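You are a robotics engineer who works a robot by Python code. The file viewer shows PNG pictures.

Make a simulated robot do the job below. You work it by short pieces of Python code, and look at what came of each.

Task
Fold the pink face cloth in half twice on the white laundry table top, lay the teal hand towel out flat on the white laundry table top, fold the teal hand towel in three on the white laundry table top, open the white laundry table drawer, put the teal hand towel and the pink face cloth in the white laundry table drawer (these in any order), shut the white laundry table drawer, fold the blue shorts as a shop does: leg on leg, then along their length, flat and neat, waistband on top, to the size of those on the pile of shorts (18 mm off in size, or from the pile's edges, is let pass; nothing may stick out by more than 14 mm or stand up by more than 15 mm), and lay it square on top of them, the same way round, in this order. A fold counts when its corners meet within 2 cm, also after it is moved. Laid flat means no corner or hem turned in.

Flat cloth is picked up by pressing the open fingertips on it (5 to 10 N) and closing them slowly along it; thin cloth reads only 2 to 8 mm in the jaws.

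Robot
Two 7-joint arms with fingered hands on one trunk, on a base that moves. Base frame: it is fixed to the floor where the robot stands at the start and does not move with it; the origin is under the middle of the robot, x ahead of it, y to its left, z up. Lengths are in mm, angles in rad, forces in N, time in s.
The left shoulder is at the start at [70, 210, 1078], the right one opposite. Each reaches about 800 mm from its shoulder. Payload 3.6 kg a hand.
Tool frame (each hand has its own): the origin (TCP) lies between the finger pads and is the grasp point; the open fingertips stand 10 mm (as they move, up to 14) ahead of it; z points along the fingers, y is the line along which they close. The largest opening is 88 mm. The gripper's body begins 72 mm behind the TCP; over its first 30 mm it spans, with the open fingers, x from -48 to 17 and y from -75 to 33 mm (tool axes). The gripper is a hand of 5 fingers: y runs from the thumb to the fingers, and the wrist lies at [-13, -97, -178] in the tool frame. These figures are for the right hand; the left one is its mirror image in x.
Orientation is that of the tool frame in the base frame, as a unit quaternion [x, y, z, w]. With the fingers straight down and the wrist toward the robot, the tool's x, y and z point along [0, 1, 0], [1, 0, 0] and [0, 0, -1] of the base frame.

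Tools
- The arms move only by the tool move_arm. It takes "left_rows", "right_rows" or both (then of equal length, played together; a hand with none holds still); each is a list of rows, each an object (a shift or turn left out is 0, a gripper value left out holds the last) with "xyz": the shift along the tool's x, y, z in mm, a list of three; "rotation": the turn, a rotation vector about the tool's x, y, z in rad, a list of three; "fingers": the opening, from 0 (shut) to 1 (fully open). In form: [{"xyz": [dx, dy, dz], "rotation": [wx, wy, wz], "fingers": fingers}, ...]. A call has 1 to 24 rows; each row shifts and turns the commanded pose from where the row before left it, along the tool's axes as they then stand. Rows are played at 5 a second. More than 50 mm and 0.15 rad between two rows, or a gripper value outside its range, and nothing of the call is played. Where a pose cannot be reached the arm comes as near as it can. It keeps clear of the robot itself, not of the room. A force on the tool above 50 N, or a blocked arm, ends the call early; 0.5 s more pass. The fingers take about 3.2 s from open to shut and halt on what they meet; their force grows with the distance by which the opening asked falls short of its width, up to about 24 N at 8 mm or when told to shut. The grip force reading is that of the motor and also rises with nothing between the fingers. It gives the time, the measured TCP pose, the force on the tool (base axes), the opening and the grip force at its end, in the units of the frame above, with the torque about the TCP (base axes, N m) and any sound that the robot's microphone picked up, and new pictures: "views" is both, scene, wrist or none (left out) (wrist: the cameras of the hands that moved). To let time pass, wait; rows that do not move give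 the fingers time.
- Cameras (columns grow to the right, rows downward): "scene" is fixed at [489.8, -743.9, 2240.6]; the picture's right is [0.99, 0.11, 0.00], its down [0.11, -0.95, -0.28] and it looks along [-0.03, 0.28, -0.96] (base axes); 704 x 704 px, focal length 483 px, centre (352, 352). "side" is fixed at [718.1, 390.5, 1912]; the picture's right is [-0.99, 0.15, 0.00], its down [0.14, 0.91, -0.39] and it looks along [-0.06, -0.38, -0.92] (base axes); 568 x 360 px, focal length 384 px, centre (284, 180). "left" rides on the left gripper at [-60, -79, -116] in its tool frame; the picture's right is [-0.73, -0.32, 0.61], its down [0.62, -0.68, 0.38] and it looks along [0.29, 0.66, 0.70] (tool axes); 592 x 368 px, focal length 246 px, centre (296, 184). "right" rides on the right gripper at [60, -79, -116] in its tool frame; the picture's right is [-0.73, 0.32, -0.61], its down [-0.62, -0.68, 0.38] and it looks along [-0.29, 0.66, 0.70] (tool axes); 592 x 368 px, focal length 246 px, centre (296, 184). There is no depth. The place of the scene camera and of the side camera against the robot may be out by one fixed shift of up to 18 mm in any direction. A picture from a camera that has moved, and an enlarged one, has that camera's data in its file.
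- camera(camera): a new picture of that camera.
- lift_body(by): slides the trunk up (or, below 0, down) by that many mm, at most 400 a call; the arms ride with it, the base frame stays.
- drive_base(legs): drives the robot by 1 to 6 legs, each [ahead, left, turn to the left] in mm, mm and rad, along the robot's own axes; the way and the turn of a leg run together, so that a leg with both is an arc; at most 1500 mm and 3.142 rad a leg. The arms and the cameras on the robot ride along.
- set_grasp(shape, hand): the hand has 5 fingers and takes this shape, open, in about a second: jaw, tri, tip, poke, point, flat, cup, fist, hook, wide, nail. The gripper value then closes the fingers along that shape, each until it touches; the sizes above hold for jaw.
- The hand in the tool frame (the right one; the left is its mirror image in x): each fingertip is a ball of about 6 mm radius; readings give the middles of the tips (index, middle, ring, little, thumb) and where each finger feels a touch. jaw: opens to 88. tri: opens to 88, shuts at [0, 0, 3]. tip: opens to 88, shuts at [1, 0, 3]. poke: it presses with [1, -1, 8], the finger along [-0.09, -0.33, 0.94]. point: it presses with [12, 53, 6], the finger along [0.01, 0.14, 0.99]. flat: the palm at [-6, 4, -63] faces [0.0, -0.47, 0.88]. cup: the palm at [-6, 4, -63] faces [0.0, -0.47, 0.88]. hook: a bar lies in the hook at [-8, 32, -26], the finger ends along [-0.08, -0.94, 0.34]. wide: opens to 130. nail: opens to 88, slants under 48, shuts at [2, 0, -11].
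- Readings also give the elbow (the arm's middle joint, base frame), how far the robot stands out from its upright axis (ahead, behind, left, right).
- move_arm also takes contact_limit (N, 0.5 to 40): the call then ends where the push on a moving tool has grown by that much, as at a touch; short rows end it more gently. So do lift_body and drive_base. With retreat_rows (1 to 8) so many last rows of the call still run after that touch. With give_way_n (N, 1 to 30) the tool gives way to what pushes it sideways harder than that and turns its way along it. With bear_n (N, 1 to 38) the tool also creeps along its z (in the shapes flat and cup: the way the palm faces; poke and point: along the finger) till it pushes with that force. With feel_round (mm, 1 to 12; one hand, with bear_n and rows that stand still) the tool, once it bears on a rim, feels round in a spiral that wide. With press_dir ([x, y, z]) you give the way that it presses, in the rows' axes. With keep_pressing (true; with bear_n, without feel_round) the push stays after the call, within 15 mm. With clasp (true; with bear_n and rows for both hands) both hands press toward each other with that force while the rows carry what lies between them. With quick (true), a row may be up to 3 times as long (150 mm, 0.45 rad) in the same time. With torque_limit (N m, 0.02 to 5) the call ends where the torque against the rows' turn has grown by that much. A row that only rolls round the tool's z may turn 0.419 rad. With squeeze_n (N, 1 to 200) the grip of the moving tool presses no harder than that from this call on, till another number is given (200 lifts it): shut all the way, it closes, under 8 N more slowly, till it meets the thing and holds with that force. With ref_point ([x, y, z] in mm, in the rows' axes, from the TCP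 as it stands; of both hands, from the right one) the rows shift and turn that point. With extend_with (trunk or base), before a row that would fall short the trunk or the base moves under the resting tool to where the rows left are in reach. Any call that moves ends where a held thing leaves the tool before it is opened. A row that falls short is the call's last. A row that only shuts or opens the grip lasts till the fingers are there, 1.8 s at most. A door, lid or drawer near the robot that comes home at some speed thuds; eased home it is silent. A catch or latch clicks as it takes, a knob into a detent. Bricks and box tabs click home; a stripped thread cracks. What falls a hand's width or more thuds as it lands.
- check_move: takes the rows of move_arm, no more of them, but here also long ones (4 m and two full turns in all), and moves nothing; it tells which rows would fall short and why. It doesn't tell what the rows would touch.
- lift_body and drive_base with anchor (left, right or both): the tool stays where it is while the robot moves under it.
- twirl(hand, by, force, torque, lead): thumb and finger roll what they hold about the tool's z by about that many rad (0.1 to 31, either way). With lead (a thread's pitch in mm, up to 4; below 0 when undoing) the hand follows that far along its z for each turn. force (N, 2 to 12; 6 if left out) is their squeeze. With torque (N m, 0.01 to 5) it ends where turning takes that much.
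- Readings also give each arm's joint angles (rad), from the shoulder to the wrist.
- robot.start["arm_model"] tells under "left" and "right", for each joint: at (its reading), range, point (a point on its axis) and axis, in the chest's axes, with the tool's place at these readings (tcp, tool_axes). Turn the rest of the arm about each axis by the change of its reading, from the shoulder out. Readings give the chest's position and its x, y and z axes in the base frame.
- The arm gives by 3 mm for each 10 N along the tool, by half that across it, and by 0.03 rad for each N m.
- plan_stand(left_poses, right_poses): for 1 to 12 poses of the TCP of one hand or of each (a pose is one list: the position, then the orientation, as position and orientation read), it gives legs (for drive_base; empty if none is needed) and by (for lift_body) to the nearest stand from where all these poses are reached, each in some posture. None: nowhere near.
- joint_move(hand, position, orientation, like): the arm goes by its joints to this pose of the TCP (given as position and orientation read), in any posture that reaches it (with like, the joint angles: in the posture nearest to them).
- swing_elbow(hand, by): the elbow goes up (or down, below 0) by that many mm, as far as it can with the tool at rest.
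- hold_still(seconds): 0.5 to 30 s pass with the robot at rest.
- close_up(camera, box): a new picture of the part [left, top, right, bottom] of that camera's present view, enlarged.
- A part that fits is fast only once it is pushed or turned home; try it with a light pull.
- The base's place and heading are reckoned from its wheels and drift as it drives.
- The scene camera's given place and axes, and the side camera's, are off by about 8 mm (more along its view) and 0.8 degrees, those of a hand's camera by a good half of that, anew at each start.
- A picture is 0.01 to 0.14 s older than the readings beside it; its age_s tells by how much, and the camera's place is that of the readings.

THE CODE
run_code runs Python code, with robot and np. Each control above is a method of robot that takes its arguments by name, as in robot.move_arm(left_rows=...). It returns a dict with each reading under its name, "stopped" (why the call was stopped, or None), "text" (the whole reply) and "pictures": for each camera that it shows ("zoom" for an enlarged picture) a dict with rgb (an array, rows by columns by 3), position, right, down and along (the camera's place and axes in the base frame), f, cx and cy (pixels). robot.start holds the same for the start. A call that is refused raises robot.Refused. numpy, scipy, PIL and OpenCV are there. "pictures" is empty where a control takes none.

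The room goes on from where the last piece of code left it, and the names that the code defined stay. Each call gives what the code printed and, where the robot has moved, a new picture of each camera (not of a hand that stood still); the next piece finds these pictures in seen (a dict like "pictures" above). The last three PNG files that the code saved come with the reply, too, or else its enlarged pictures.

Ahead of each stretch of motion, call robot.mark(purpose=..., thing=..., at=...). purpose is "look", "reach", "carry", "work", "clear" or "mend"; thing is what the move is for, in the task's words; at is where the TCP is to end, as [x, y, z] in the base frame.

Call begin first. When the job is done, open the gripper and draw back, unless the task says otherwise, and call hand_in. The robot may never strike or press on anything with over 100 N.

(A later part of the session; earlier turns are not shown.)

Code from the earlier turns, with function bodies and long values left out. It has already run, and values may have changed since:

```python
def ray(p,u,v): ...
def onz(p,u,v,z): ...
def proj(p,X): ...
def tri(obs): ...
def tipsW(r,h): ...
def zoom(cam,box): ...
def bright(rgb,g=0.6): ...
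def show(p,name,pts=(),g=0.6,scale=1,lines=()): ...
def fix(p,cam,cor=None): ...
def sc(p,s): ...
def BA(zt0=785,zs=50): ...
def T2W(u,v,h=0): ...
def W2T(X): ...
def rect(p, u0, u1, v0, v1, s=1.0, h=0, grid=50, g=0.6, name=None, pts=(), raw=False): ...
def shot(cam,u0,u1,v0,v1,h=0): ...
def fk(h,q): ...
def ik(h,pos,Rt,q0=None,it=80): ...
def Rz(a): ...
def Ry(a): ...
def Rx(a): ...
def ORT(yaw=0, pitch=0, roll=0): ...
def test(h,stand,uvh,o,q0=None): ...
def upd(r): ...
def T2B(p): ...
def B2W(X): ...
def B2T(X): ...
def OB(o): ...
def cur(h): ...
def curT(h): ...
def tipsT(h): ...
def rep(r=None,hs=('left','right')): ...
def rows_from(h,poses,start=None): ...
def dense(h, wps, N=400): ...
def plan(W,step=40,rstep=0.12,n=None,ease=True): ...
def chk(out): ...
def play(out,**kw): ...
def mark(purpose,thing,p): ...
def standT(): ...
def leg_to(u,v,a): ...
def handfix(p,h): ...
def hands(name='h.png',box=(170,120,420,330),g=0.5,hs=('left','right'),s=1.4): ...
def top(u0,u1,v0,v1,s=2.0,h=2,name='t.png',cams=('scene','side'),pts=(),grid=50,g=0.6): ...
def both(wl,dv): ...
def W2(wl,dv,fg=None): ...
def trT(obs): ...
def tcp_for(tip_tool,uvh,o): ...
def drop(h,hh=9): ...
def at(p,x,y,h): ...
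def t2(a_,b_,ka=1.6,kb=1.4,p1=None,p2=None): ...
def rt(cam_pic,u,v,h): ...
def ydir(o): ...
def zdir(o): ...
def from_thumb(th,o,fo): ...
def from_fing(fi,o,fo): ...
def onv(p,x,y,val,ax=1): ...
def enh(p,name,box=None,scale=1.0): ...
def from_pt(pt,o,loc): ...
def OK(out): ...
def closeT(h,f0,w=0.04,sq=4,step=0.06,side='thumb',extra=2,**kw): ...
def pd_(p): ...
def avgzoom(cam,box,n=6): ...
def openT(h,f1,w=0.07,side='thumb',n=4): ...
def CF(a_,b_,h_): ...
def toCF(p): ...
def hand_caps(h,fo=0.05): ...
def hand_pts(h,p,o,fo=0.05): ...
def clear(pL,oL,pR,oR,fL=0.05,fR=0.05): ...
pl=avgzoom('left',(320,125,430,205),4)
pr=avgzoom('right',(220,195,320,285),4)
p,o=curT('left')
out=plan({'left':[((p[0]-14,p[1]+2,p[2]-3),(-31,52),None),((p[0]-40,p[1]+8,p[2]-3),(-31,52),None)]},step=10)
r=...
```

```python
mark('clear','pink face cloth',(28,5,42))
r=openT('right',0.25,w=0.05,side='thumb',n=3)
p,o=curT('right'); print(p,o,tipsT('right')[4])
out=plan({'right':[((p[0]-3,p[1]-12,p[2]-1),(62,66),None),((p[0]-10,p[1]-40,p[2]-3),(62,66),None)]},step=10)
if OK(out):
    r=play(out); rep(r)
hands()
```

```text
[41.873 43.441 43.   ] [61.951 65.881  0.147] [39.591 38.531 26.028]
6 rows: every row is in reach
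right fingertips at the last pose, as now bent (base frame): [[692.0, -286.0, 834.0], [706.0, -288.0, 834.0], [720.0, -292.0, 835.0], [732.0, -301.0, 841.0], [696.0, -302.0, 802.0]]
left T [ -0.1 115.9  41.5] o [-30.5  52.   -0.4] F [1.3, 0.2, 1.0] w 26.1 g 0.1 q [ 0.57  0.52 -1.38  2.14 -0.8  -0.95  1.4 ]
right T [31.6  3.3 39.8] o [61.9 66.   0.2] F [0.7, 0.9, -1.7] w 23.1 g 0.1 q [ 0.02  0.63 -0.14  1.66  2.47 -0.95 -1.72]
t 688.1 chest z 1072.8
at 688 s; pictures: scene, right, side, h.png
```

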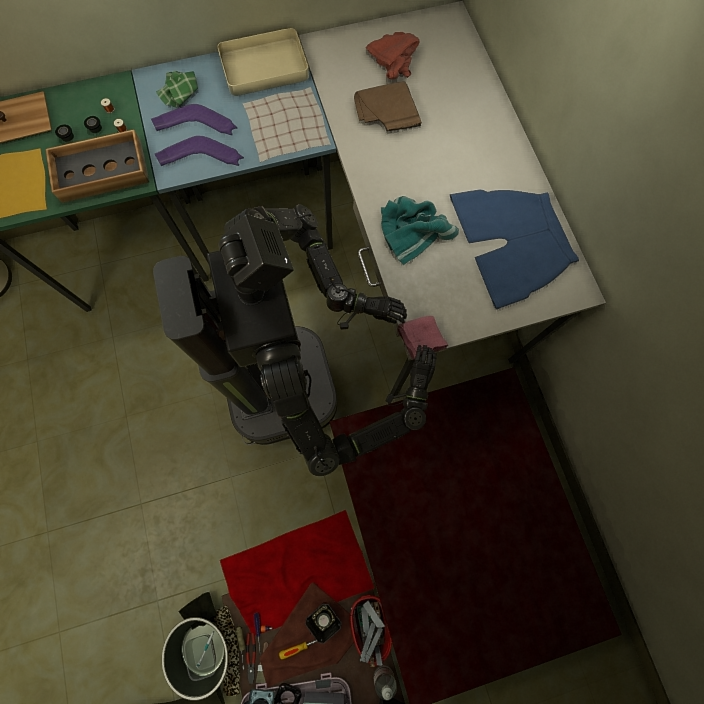

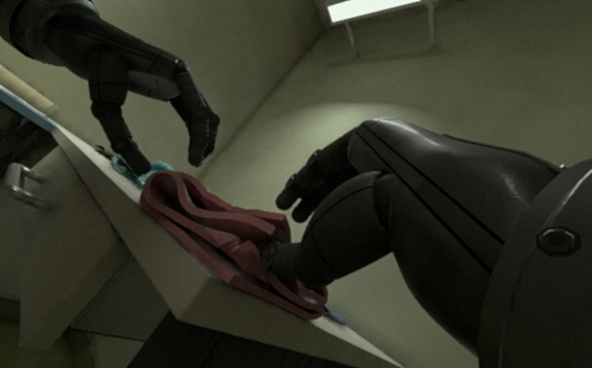

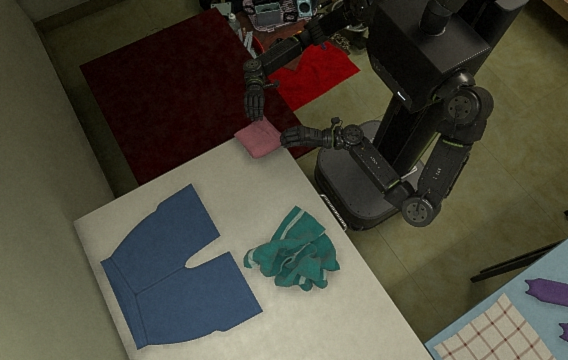

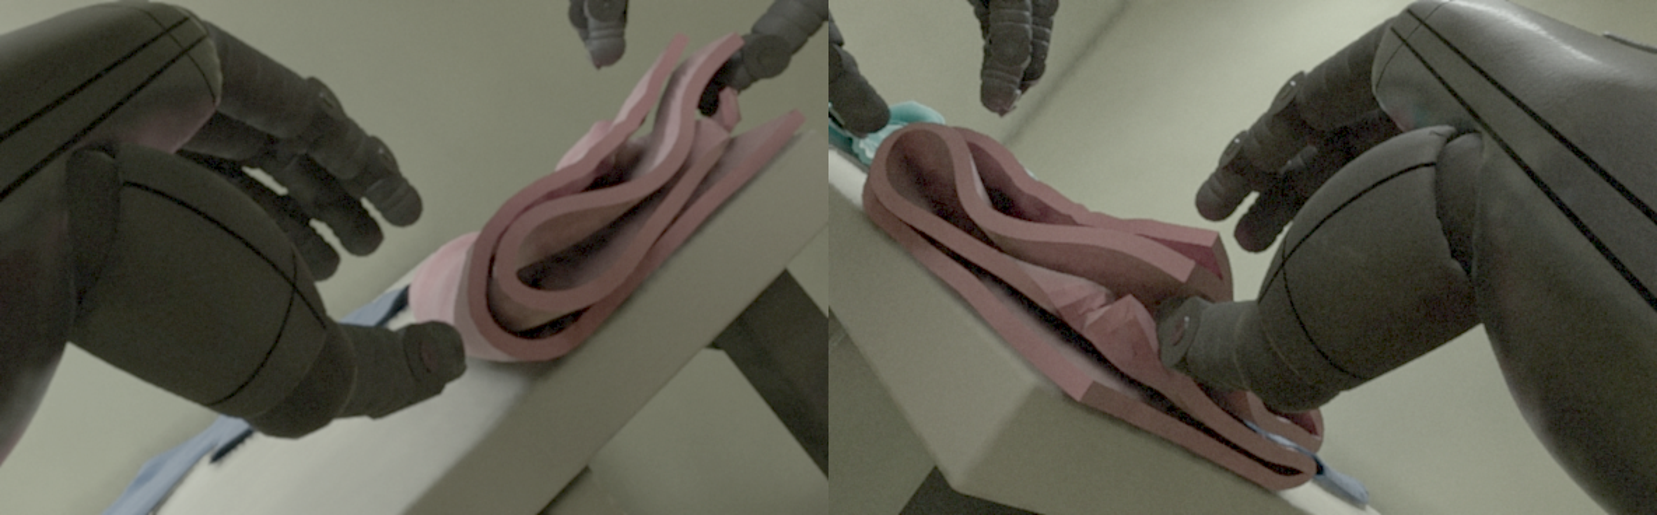

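```python
pl=avgzoom('left',(340,115,430,185),4); pr=avgzoom('right',(220,195,320,290),4)
show(pl,'a.png',g=0.5); show(pr,'b.png',g=0.5)
top(-40,160,-40,160,s=3,h=10,name='t.png',grid=20)
```

```text
at 688 s; pictures: a.png, b.png, t.png
```

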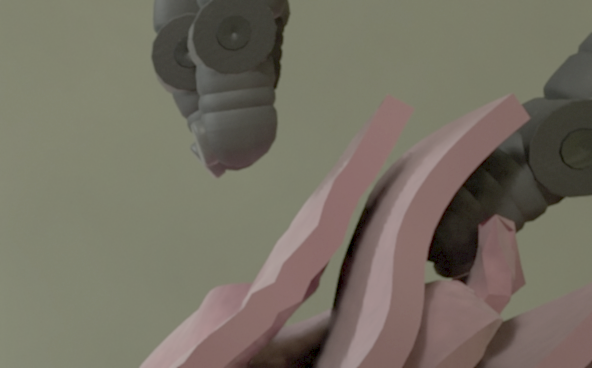

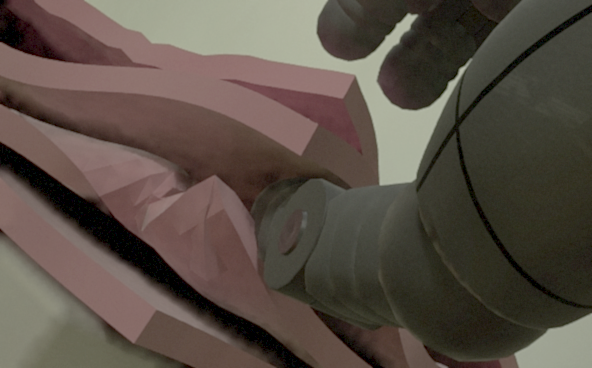

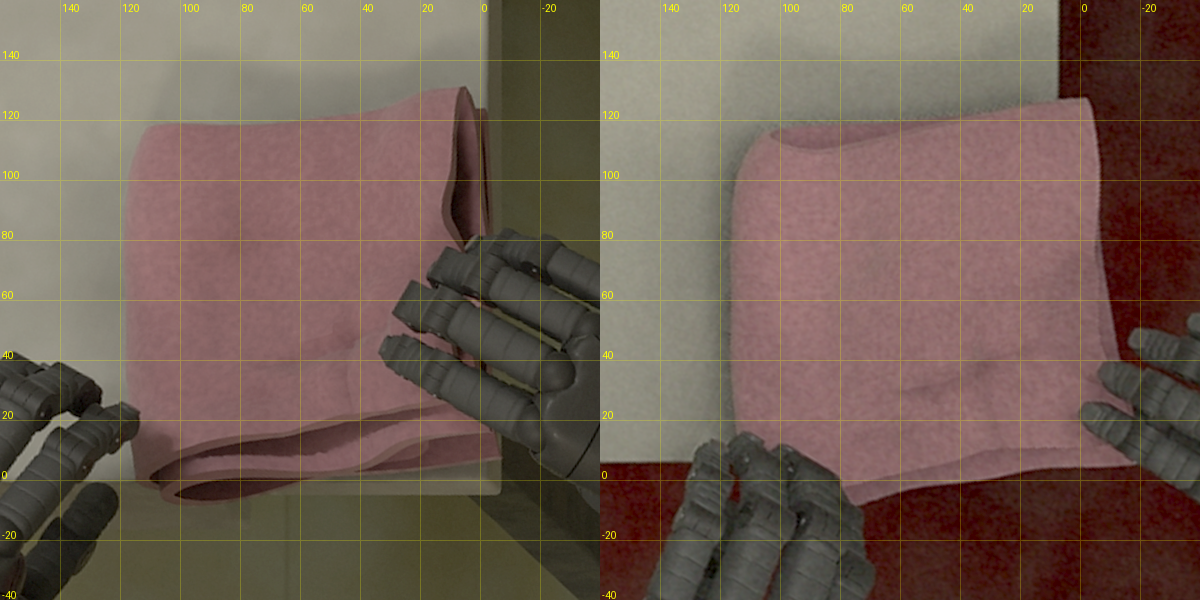

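```python
print(tipsT('right'))
pR,oR=curT('right')
for pL in [(50,62,28),(55,58,28),(50,55,28)]:
    for oL in [(-40,25,0),(-45,20,0),(-35,30,0)]:
        print(pL,oL,clear(pL,oL,tuple(pR),tuple(oR),0.0,0.25))
out=plan({'left':[((-5,116,65),(-33,45),0.2),((35,80,70),(-42,28),0.05),((52,60,48),(-45,20),0.0)]},step=25)
chk(out);
```

```text
[[ 32.546  13.931  54.03 ]
 [ 43.318   7.776  53.864]
 [ 55.293  -1.025  55.362]
 [ 62.491 -14.793  60.911]
 [ 29.366  -1.611  22.819]]
(50, 62, 28) (-40, 25, 0) (25.7, 0, 0)
(50, 62, 28) (-45, 20, 0) (23.3, 1, 2)
(50, 62, 28) (-35, 30, 0) (27.0, 0, 0)
(55, 58, 28) (-40, 25, 0) (24.1, 0, 2)
(55, 58, 28) (-45, 20, 0) (22.2, 0, 2)
(55, 58, 28) (-35, 30, 0) (25.7, 0, 2)
(50, 55, 28) (-40, 25, 0) (19.3, 0, 2)
(50, 55, 28) (-45, 20, 0) (17.3, 0, 2)
(50, 55, 28) (-35, 30, 0) (21.1, 0, 2)
8 rows: every row is in reach
left fingertips at the last pose, as now bent (base frame): [[709.0, -249.0, 830.0], [714.0, -236.0, 831.0], [719.0, -223.0, 834.0], [722.0, -210.0, 845.0], [677.0, -230.0, 819.0]]
at 688 s; pictures: scene, side
```

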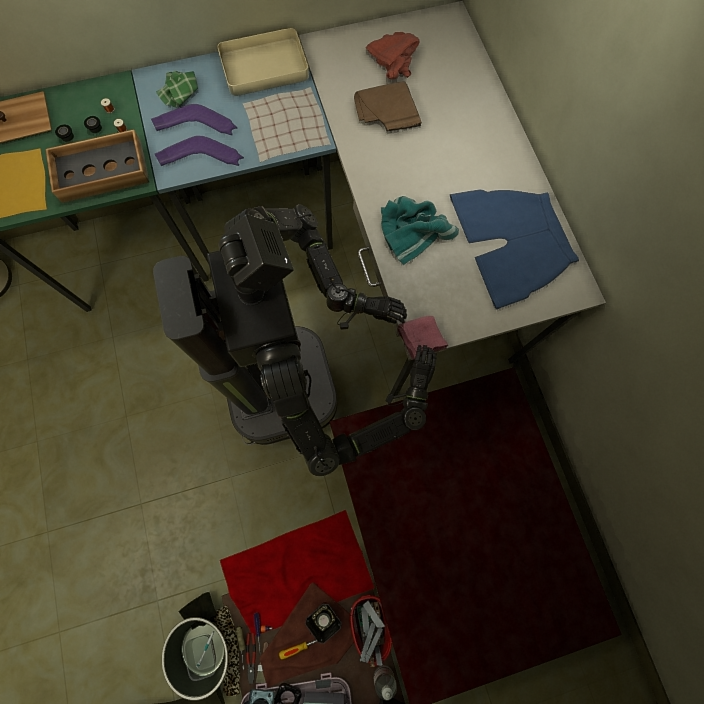

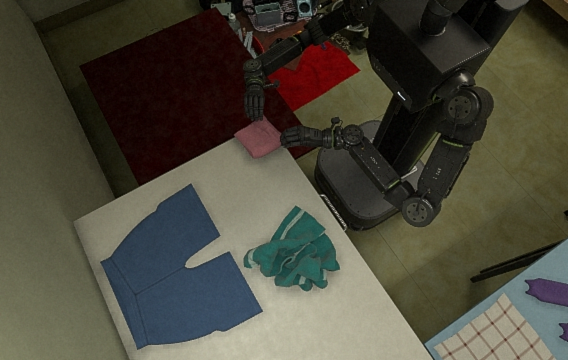

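```python
mark('mend','pink face cloth',(50,57,25))
out=plan({'left':[((-5,116,65),(-33,45),0.2),((33,78,68),(-42,28),0.05),((50,57,48),(-45,20),0.0),((50,57,36),(-45,20),0.0)]},step=25)
if OK(out):
    r=play(out); rep(r)
    r=robot.move_arm(left_rows=[{}]*5,bear_n=3,press_dir=pd_(20),keep_pressing=True); upd(r); rep(r)
hands()
```

```text
8 rows: every row is in reach
left fingertips at the last pose, as now bent (base frame): [[709.0, -253.0, 818.0], [714.0, -240.0, 819.0], [718.0, -226.0, 822.0], [721.0, -213.0, 833.0], [676.0, -234.0, 807.0]]
left T [49.9 56.9 35.5] o [-45.2  20.   -0.2] F [-0.7, 0.8, 0.7] w 0.0 g 3.5 q [ 1.08  0.34 -1.44  1.86  0.39 -0.93  0.91]
right T [31.8  3.1 39.8] o [61.7 66.   0.3] F [0.5, 0.8, -1.8] w 23.1 g 0.0 q [ 0.02  0.63 -0.14  1.66  2.47 -0.95 -1.72]
t 690.3 chest z 1073.0
left T [49.6 56.6 32.8] o [-45.1  20.   -0.1] F [-0.5, 1.3, 1.3] w 0.0 g 3.8 q [ 1.08  0.34 -1.44  1.85  0.38 -0.93  0.92]
right T [31.9  3.1 39.8] o [61.7 66.   0.3] F [0.4, 0.7, -1.7] w 23.1 g 0.1 q [ 0.02  0.63 -0.14  1.66  2.47 -0.95 -1.72]
t 691.7 chest z 1072.9
at 692 s; pictures: scene, left, side, h.png
```

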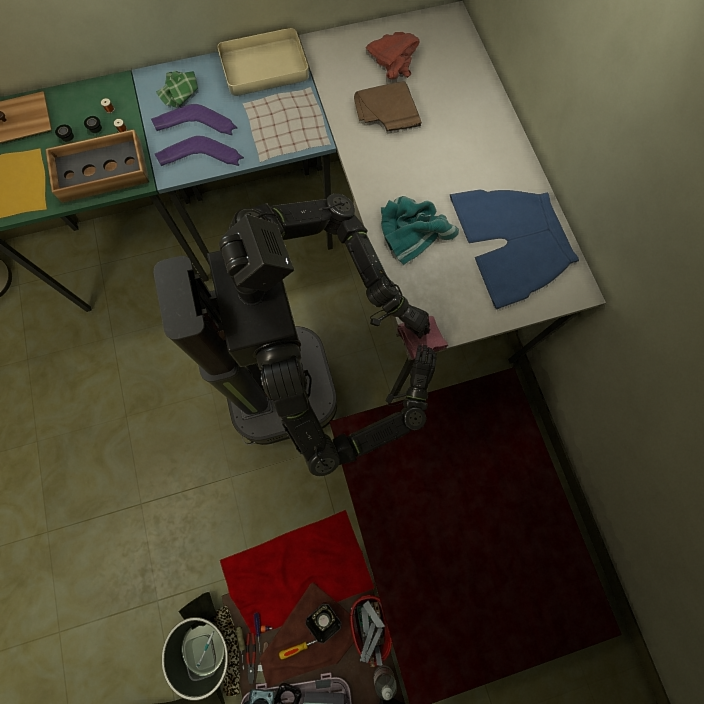

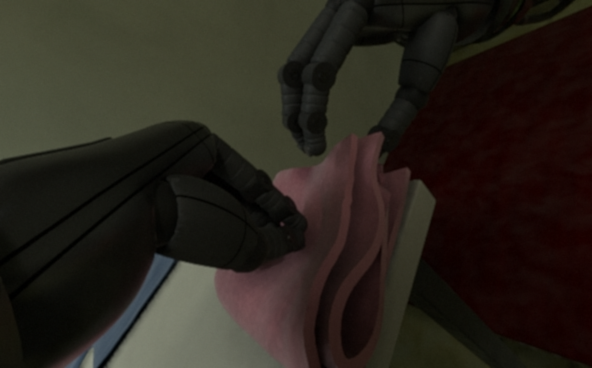

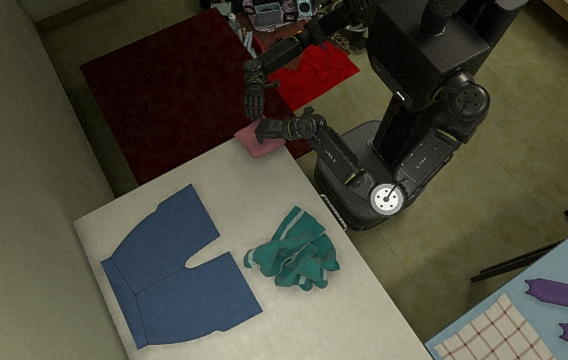

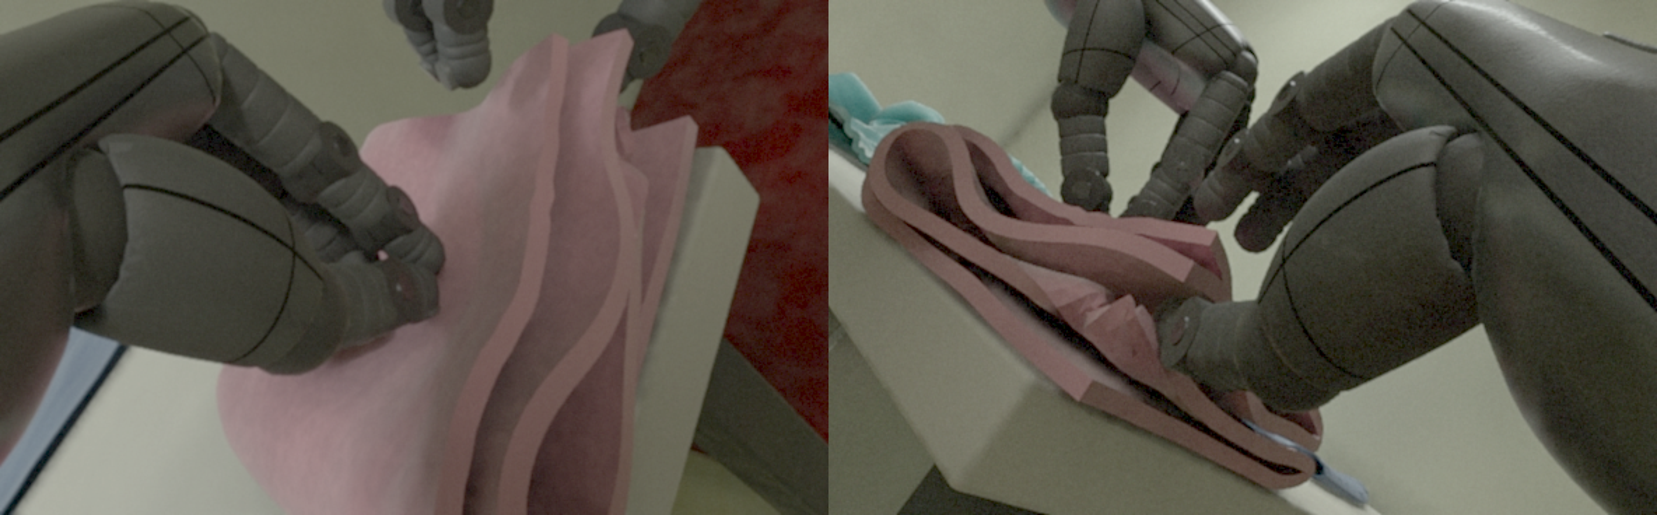

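```python
out=plan({'left':[((50,57,25),(-45,20),None)]},step=5)
if OK(out):
    r=play(out); rep(r,('left',))
    r=robot.move_arm(left_rows=[{}]*6,bear_n=4,press_dir=pd_(20),keep_pressing=True); upd(r); rep(r,('left',))
hands()
```

```text
3 rows: every row is in reach
left fingertips at the last pose, as now bent (base frame): [[694.0, -246.0, 803.0], [699.0, -232.0, 803.0], [701.0, -219.0, 804.0], [703.0, -205.0, 814.0], [689.0, -239.0, 801.0]]
left T [49.4 57.4 25.8] o [-45.2  20.   -0.2] F [-0.3, 0.5, 2.4] w 0.0 g 3.7 q [ 1.06  0.34 -1.44  1.84  0.37 -0.92  0.92]
t 692.7 chest z 1073.0
left T [49.8 57.5 24.5] o [-45.1  20.   -0.1] F [0.1, 0.0, 2.8] w 0.0 g 3.6 q [ 1.06  0.34 -1.44  1.84  0.37 -0.91  0.91]
t 694.0 chest z 1073.0
at 694 s; pictures: scene, left, side, h.png
```

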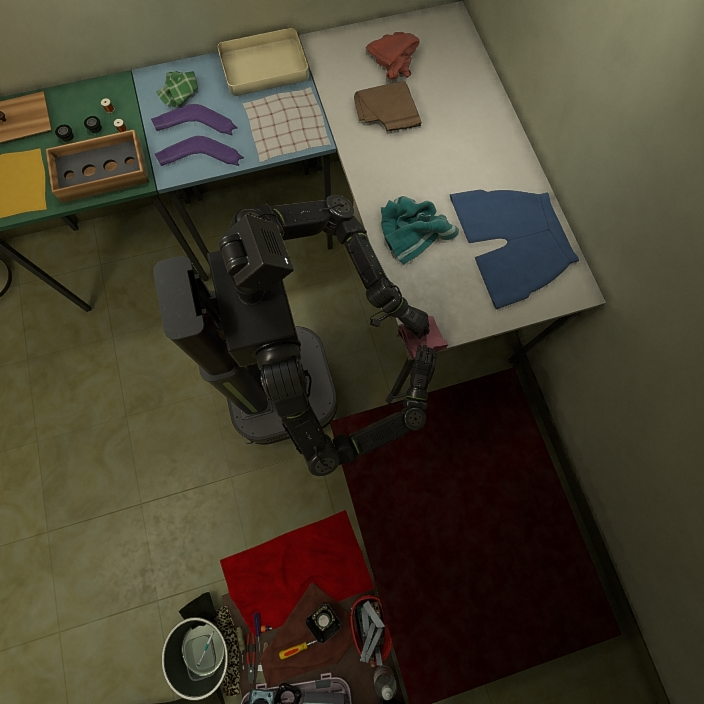

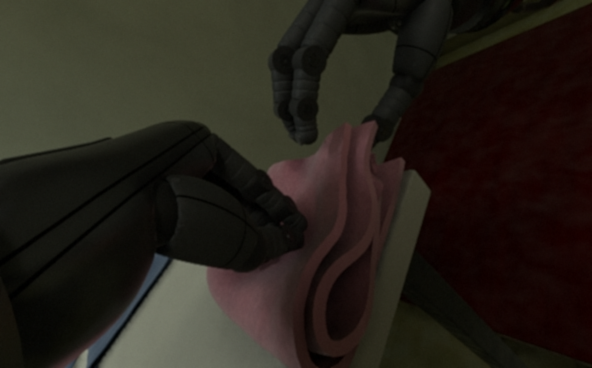

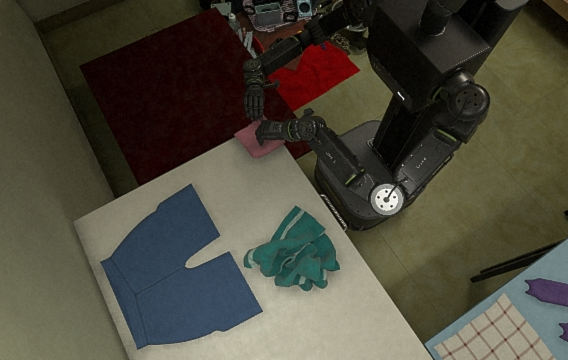

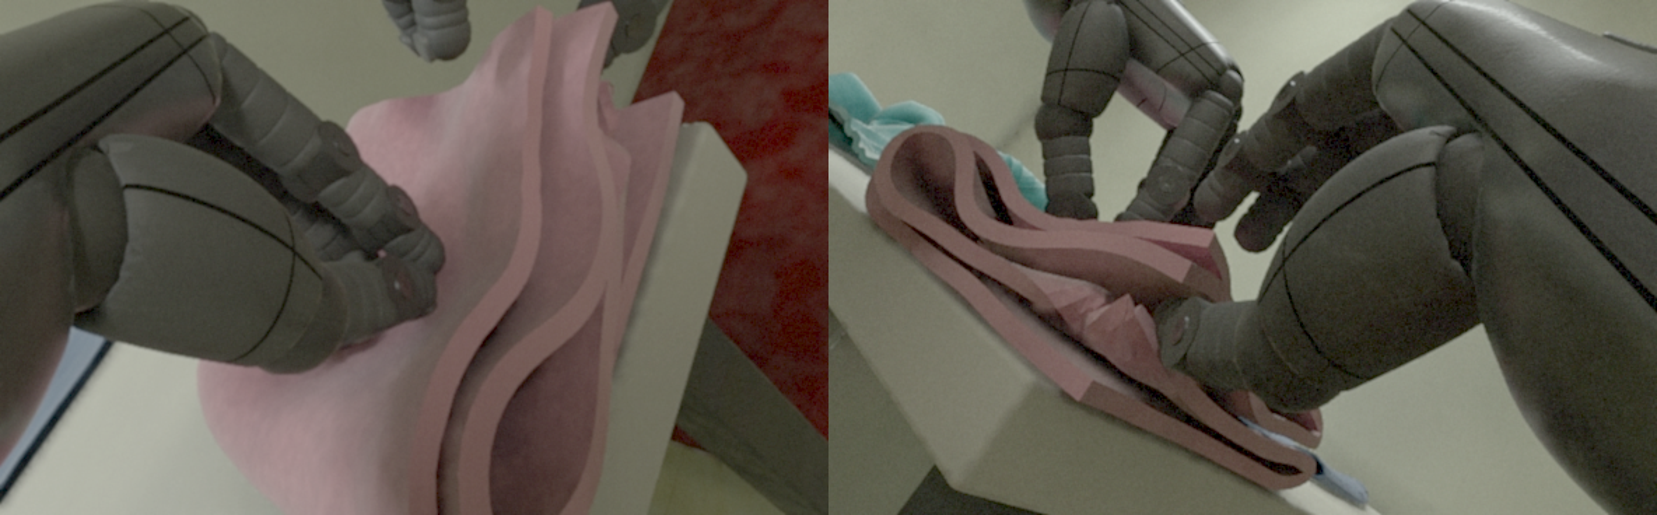

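```python
mark('clear','pink face cloth',(36,-30,42))
out=plan({'right':[((37,-1,41),(62,66),None),((38,-12,41),(62,66),None),((34,-32,41),(62,66),None)]},step=8)
if OK(out):
    r=play(out); rep(r)
hands()
```

```text
7 rows: every row is in reach
right fingertips at the last pose, as now bent (base frame): [[708.0, -318.0, 835.0], [722.0, -319.0, 835.0], [735.0, -323.0, 836.0], [748.0, -333.0, 842.0], [712.0, -333.0, 803.0]]
left T [49.5 57.6 23.8] o [-45.1  20.   -0.1] F [-0.4, 0.1, 3.3] w 0.0 g 3.7 q [ 1.06  0.34 -1.44  1.84  0.37 -0.92  0.91]
right T [ 33.8 -32.   40.4] o [61.9 65.9  0.1] F [0.6, 0.3, -1.8] w 23.1 g 0.1 q [ 0.03  0.63 -0.05  1.59  2.45 -1.06 -1.68]
t 696.0 chest z 1072.2
at 696 s; pictures: scene, right, side, h.png
```

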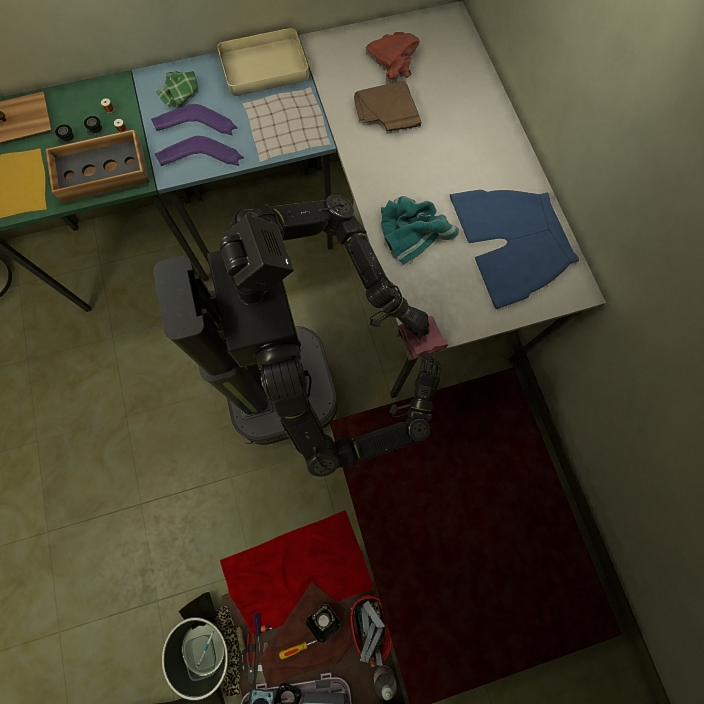

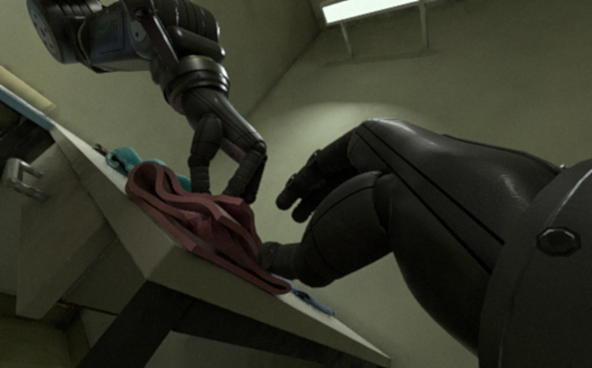

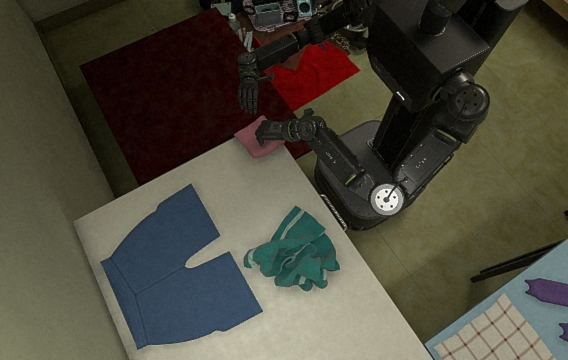

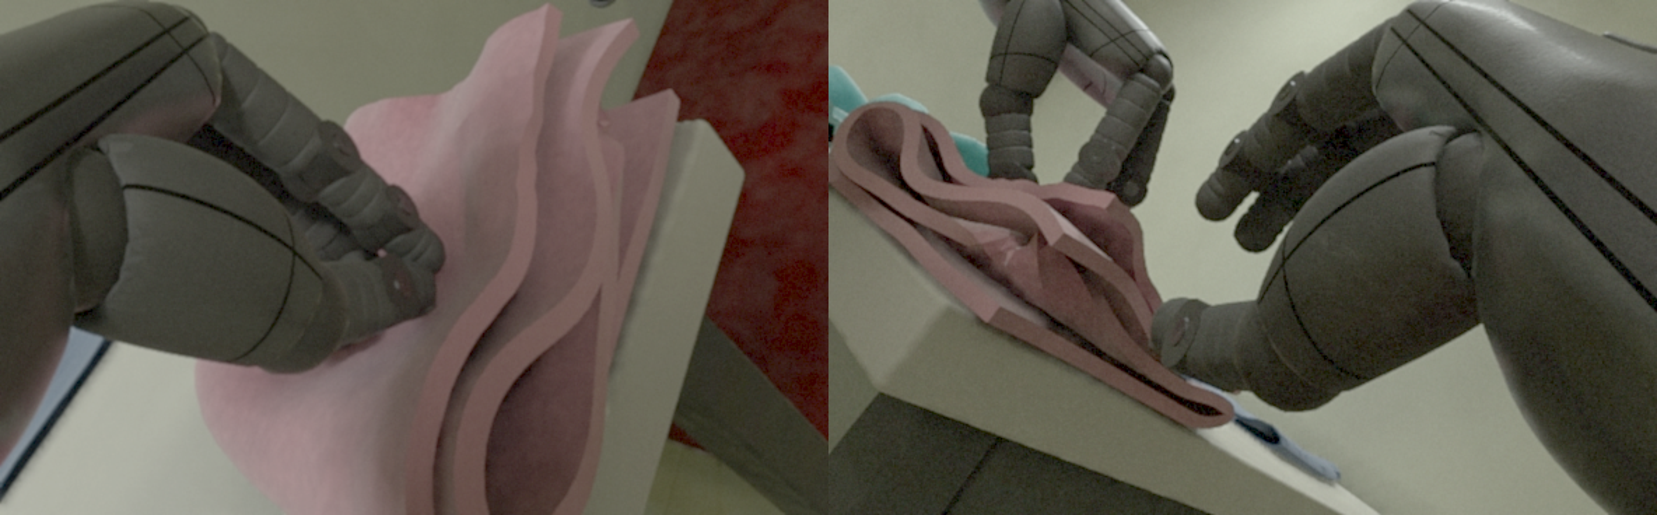

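```python
pl=avgzoom('left',(315,115,425,195),4); pr=avgzoom('right',(190,180,290,270),4)
show(pl,'a.png',g=0.5); show(pr,'b.png',g=0.5)
top(-40,160,-40,160,s=3,h=10,name='t.png',grid=20)
```

```text
at 696 s; pictures: a.png, b.png, t.png
```

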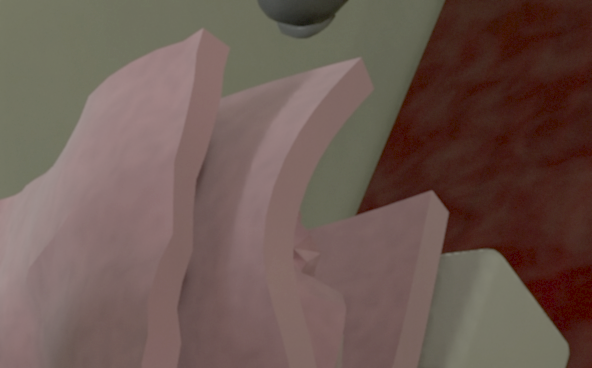

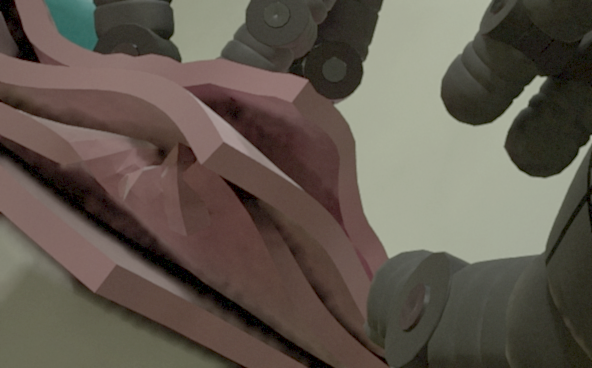

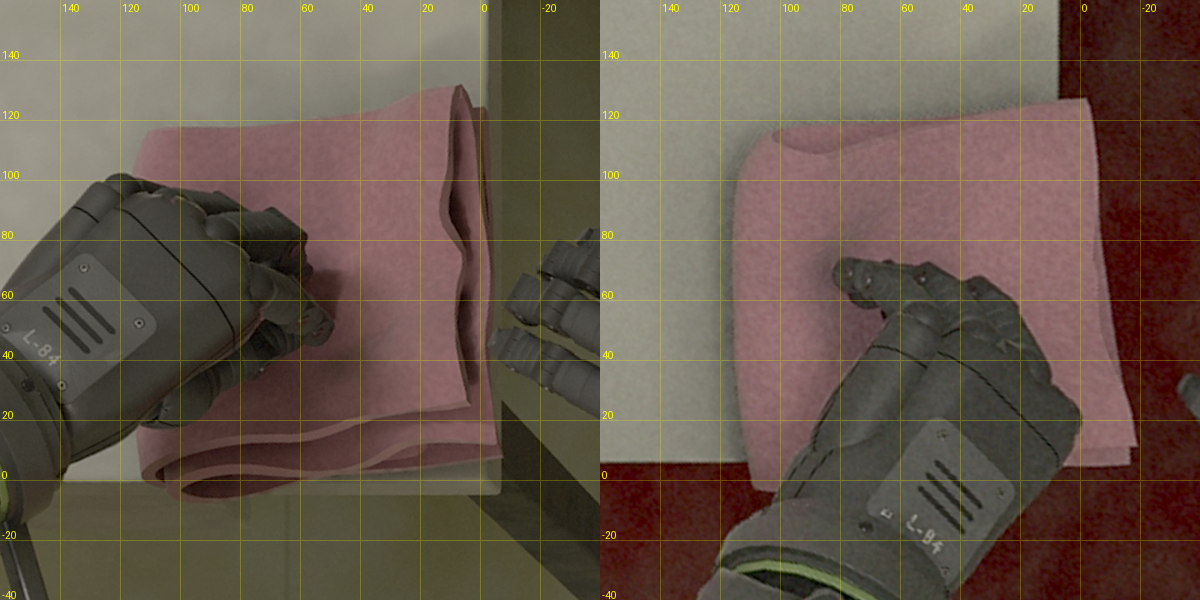

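```python
print('TL',trT([(pl,367,73),(pr,212,155)]))
print('BL',trT([(pl,216,39),(pr,300,92)]))
print('BR',trT([(pl,440,201),(pr,106,279)]))
print('C tab', onv(pr,190,230,13,2), onv(pr,190,230,11,2), onv(pr,190,230,15,2))
```

```text
TL (array([10.9, -7.4, 24.6]), [0.6, 0.6])
BL (array([20.6, -1.9, 39.7]), [0.2, 0.2])
BR (array([11.5, -5.1,  3.8]), [0.9, 0.9])
C tab [39.1 23.1 13. ] [77.  71.6 11. ] [  1.3 -25.4  15. ]
at 696 s; pictures: none, as the robot has not moved
```

```python
print(tipsT('left')-curT('left')[0])
pR,oR=curT('right')
for pL in [(30,22,55),(28,18,40),(27,16,28)]:
    for oL in [(-45,20,0),(-45,35,0),(-40,40,0)]:
        print(pL,oL,clear(pL,oL,tuple(pR),tuple(oR),0.0,0.25))
```

```text
[[-0.276 -6.677 -2.806]
 [ 8.242  4.896 -2.356]
 [15.301 16.803 -0.769]
 [23.235 27.711  8.858]
 [-2.537  2.257 -3.258]]
(30, 22, 55) (-45, 20, 0) (17.2, 0, 0)
(30, 22, 55) (-45, 35, 0) (19.0, 0, 0)
(30, 22, 55) (-40, 40, 0) (19.2, 0, 0)
(28, 18, 40) (-45, 20, 0) (9.4, 0, 0)
(28, 18, 40) (-45, 35, 0) (13.7, 0, 0)
(28, 18, 40) (-40, 40, 0) (15.1, 0, 0)
(27, 16, 28) (-45, 20, 0) (4.2, 0, 0)
(27, 16, 28) (-45, 35, 0) (10.5, 0, 0)
(27, 16, 28) (-40, 40, 0) (12.7, 0, 0)
at 696 s; pictures: none, as the robot has not moved
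```

```python
mark('work','pink face cloth',(28,16,27))
out=plan({'left':[((48,54,42),(-45,22),None),((33,22,54),(-45,25),None),((31,19,44),(-45,25),None),((28,16,32),(-45,25),None)],
          'right':[((31,-38,41),(62,66),None),((24,-52,43),(62,66),None),((24,-52,43),(62,66),None),((24,-52,43),(62,66),None)]},step=12)
if OK(out):
    r=play(out); rep(r)
    if not r['stopped']:
        r=robot.move_arm(left_rows=[{}]*8,bear_n=4,press_dir=pd_(25)); upd(r); rep(r,('left',))
hands()
```

```text
9 rows: every row is in reach
left fingertips at the last pose, as now bent (base frame): [[691.0, -293.0, 808.0], [696.0, -279.0, 809.0], [697.0, -265.0, 810.0], [699.0, -252.0, 820.0], [687.0, -286.0, 807.0]]
right fingertips at the last pose, as now bent (base frame): [[707.0, -340.0, 838.0], [720.0, -341.0, 838.0], [734.0, -345.0, 839.0], [746.0, -355.0, 845.0], [710.0, -355.0, 806.0]]
left T [28.5 15.9 31.3] o [-44.7  24.6   0.1] F [0.6, 1.6, 3.1] w 0.0 g 4.2 q [ 1.    0.23 -1.44  1.84  0.19 -0.97  0.99]
right T [ 24.  -51.9  43.6] o [62.7 66.6 -0.6] F [0.2, 1.1, -1.8] w 23.1 g 0.1 q [-0.01  0.65  0.    1.59  2.48 -1.11 -1.69]
t 698.3 chest z 1072.2
left T [28.2 15.8 30.3] o [-44.7  24.6   0.1] F [0.2, 1.2, 3.6] w 0.0 g 4.2 q [ 1.    0.23 -1.44  1.84  0.19 -0.97  0.99]
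t 700.1 chest z 1072.1
at 700 s; pictures: scene, right, left, side, h.png
```

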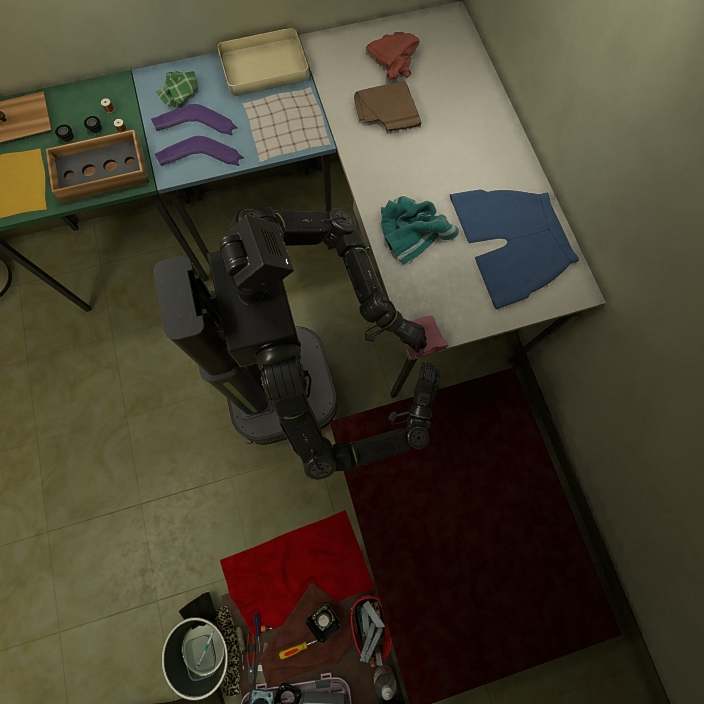

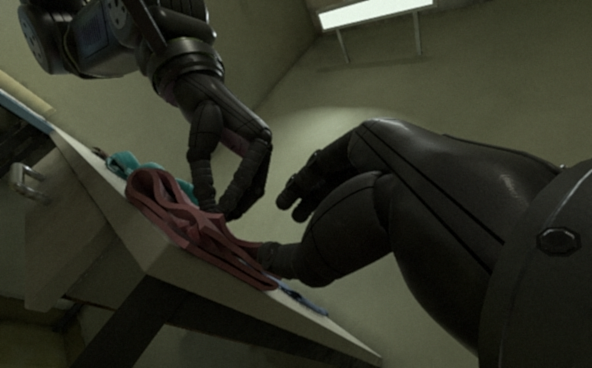

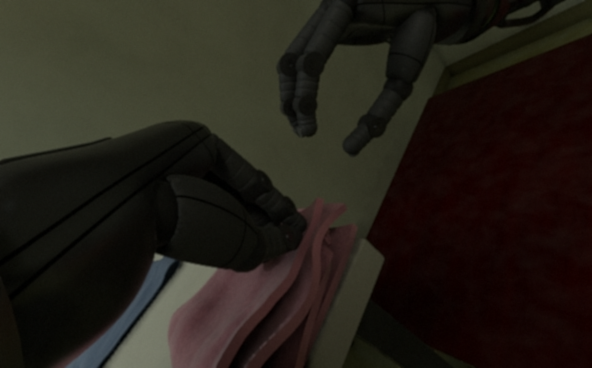

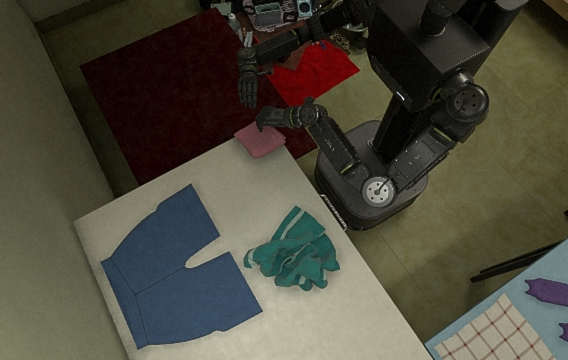

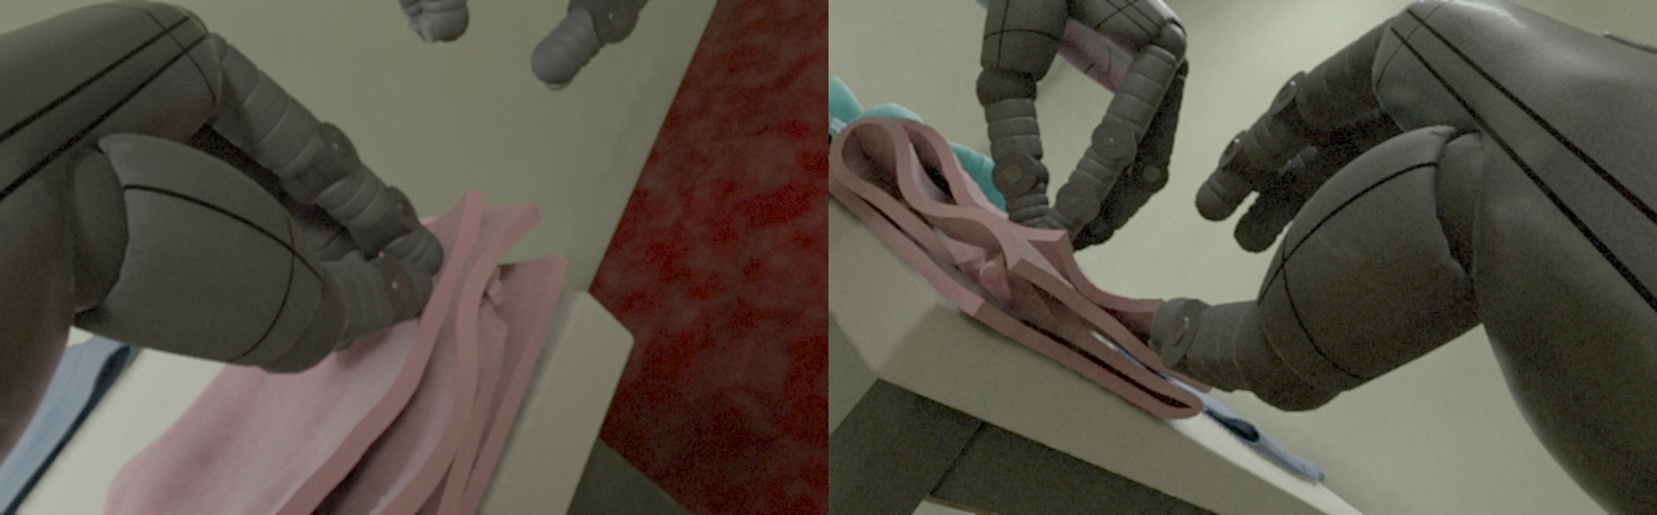

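```python
mark('clear','pink face cloth',(22,36,70))
out=plan({'left':[((28,16,45),(-45,25),None),((22,36,70),(-45,25),None)]},step=15)
if OK(out):
    r=play(out); rep(r,('left',))
pl=avgzoom('left',(270,190,380,280),4); pr=avgzoom('right',(180,175,280,260),4)
show(pl,'a.png',g=0.5); show(pr,'b.png',g=0.5)
top(-40,160,-40,160,s=3,h=10,name='t.png',grid=20)
```

```text
5 rows: every row is in reach
left fingertips at the last pose, as now bent (base frame): [[677.0, -277.0, 848.0], [682.0, -263.0, 847.0], [683.0, -249.0, 849.0], [685.0, -236.0, 858.0], [674.0, -269.0, 846.0]]
left T [21.6 36.1 69.3] o [-45.1  25.2  -0.1] F [1.3, 1.5, 1.6] w 0.0 g 2.8 q [ 1.04  0.3  -1.39  1.97  0.27 -1.04  0.97]
t 701.6 chest z 1072.1
at 702 s; pictures: scene, left, side, a.png, b.png, t.png
```

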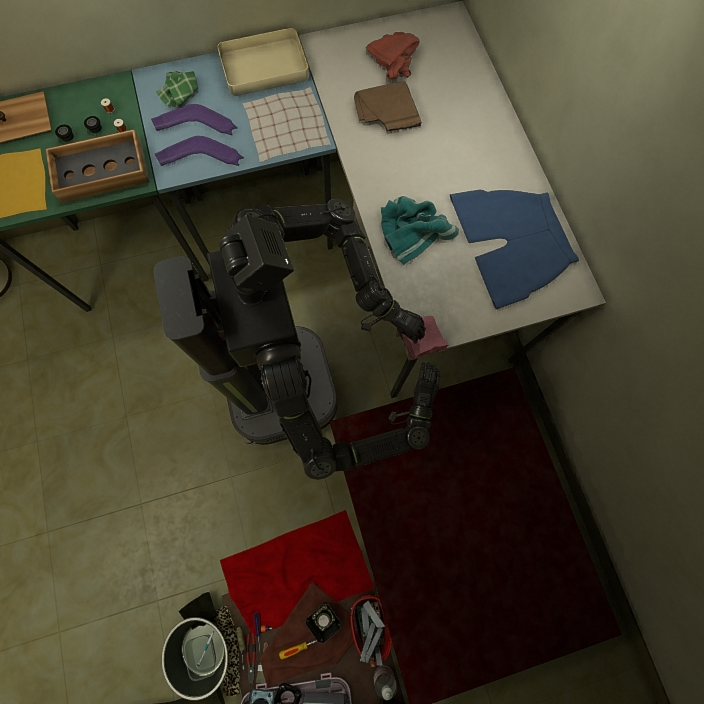

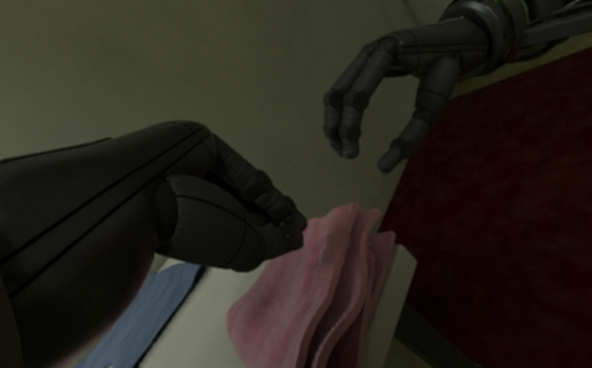

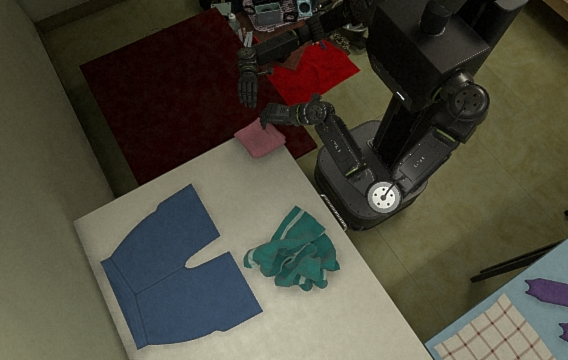

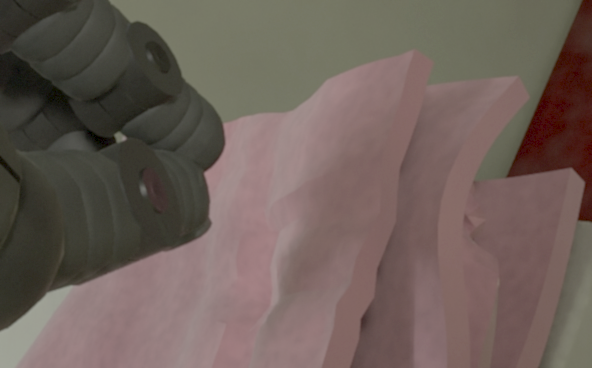

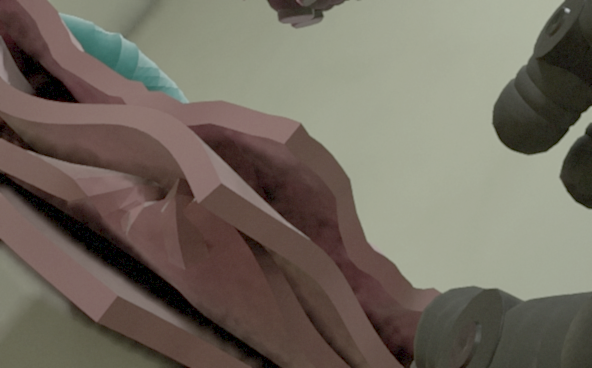

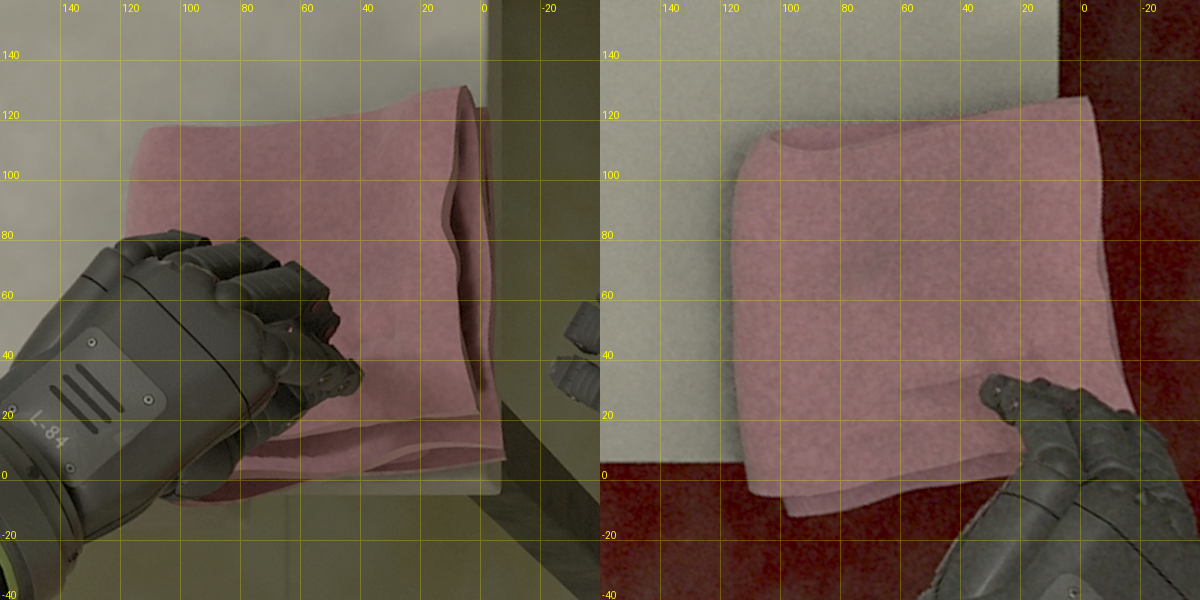

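```python
print('TL',trT([(pl,522,86),(pr,210,193)]))
print('BL',trT([(pl,423,58),(pr,293,136)]))
print('BR',trT([(pl,578,176),(pr,109,309)]))
print('knot top',trT([(pl,485,220),(pr,178,180)]))
top(0,360,260,620,s=2.2,h=15,name='t.png',grid=50)
```

```text
TL (array([  9.6, -10. ,  24.7]), [1.2, 1.2])
BL (array([18.1, -5.6, 38.9]), [0.8, 0.8])
BR (array([10.6, -6.8,  3.9]), [1.1, 1.1])
knot top (array([14. ,  9.9, 21. ]), [2.7, 2.7])
at 702 s; pictures: t.png
```

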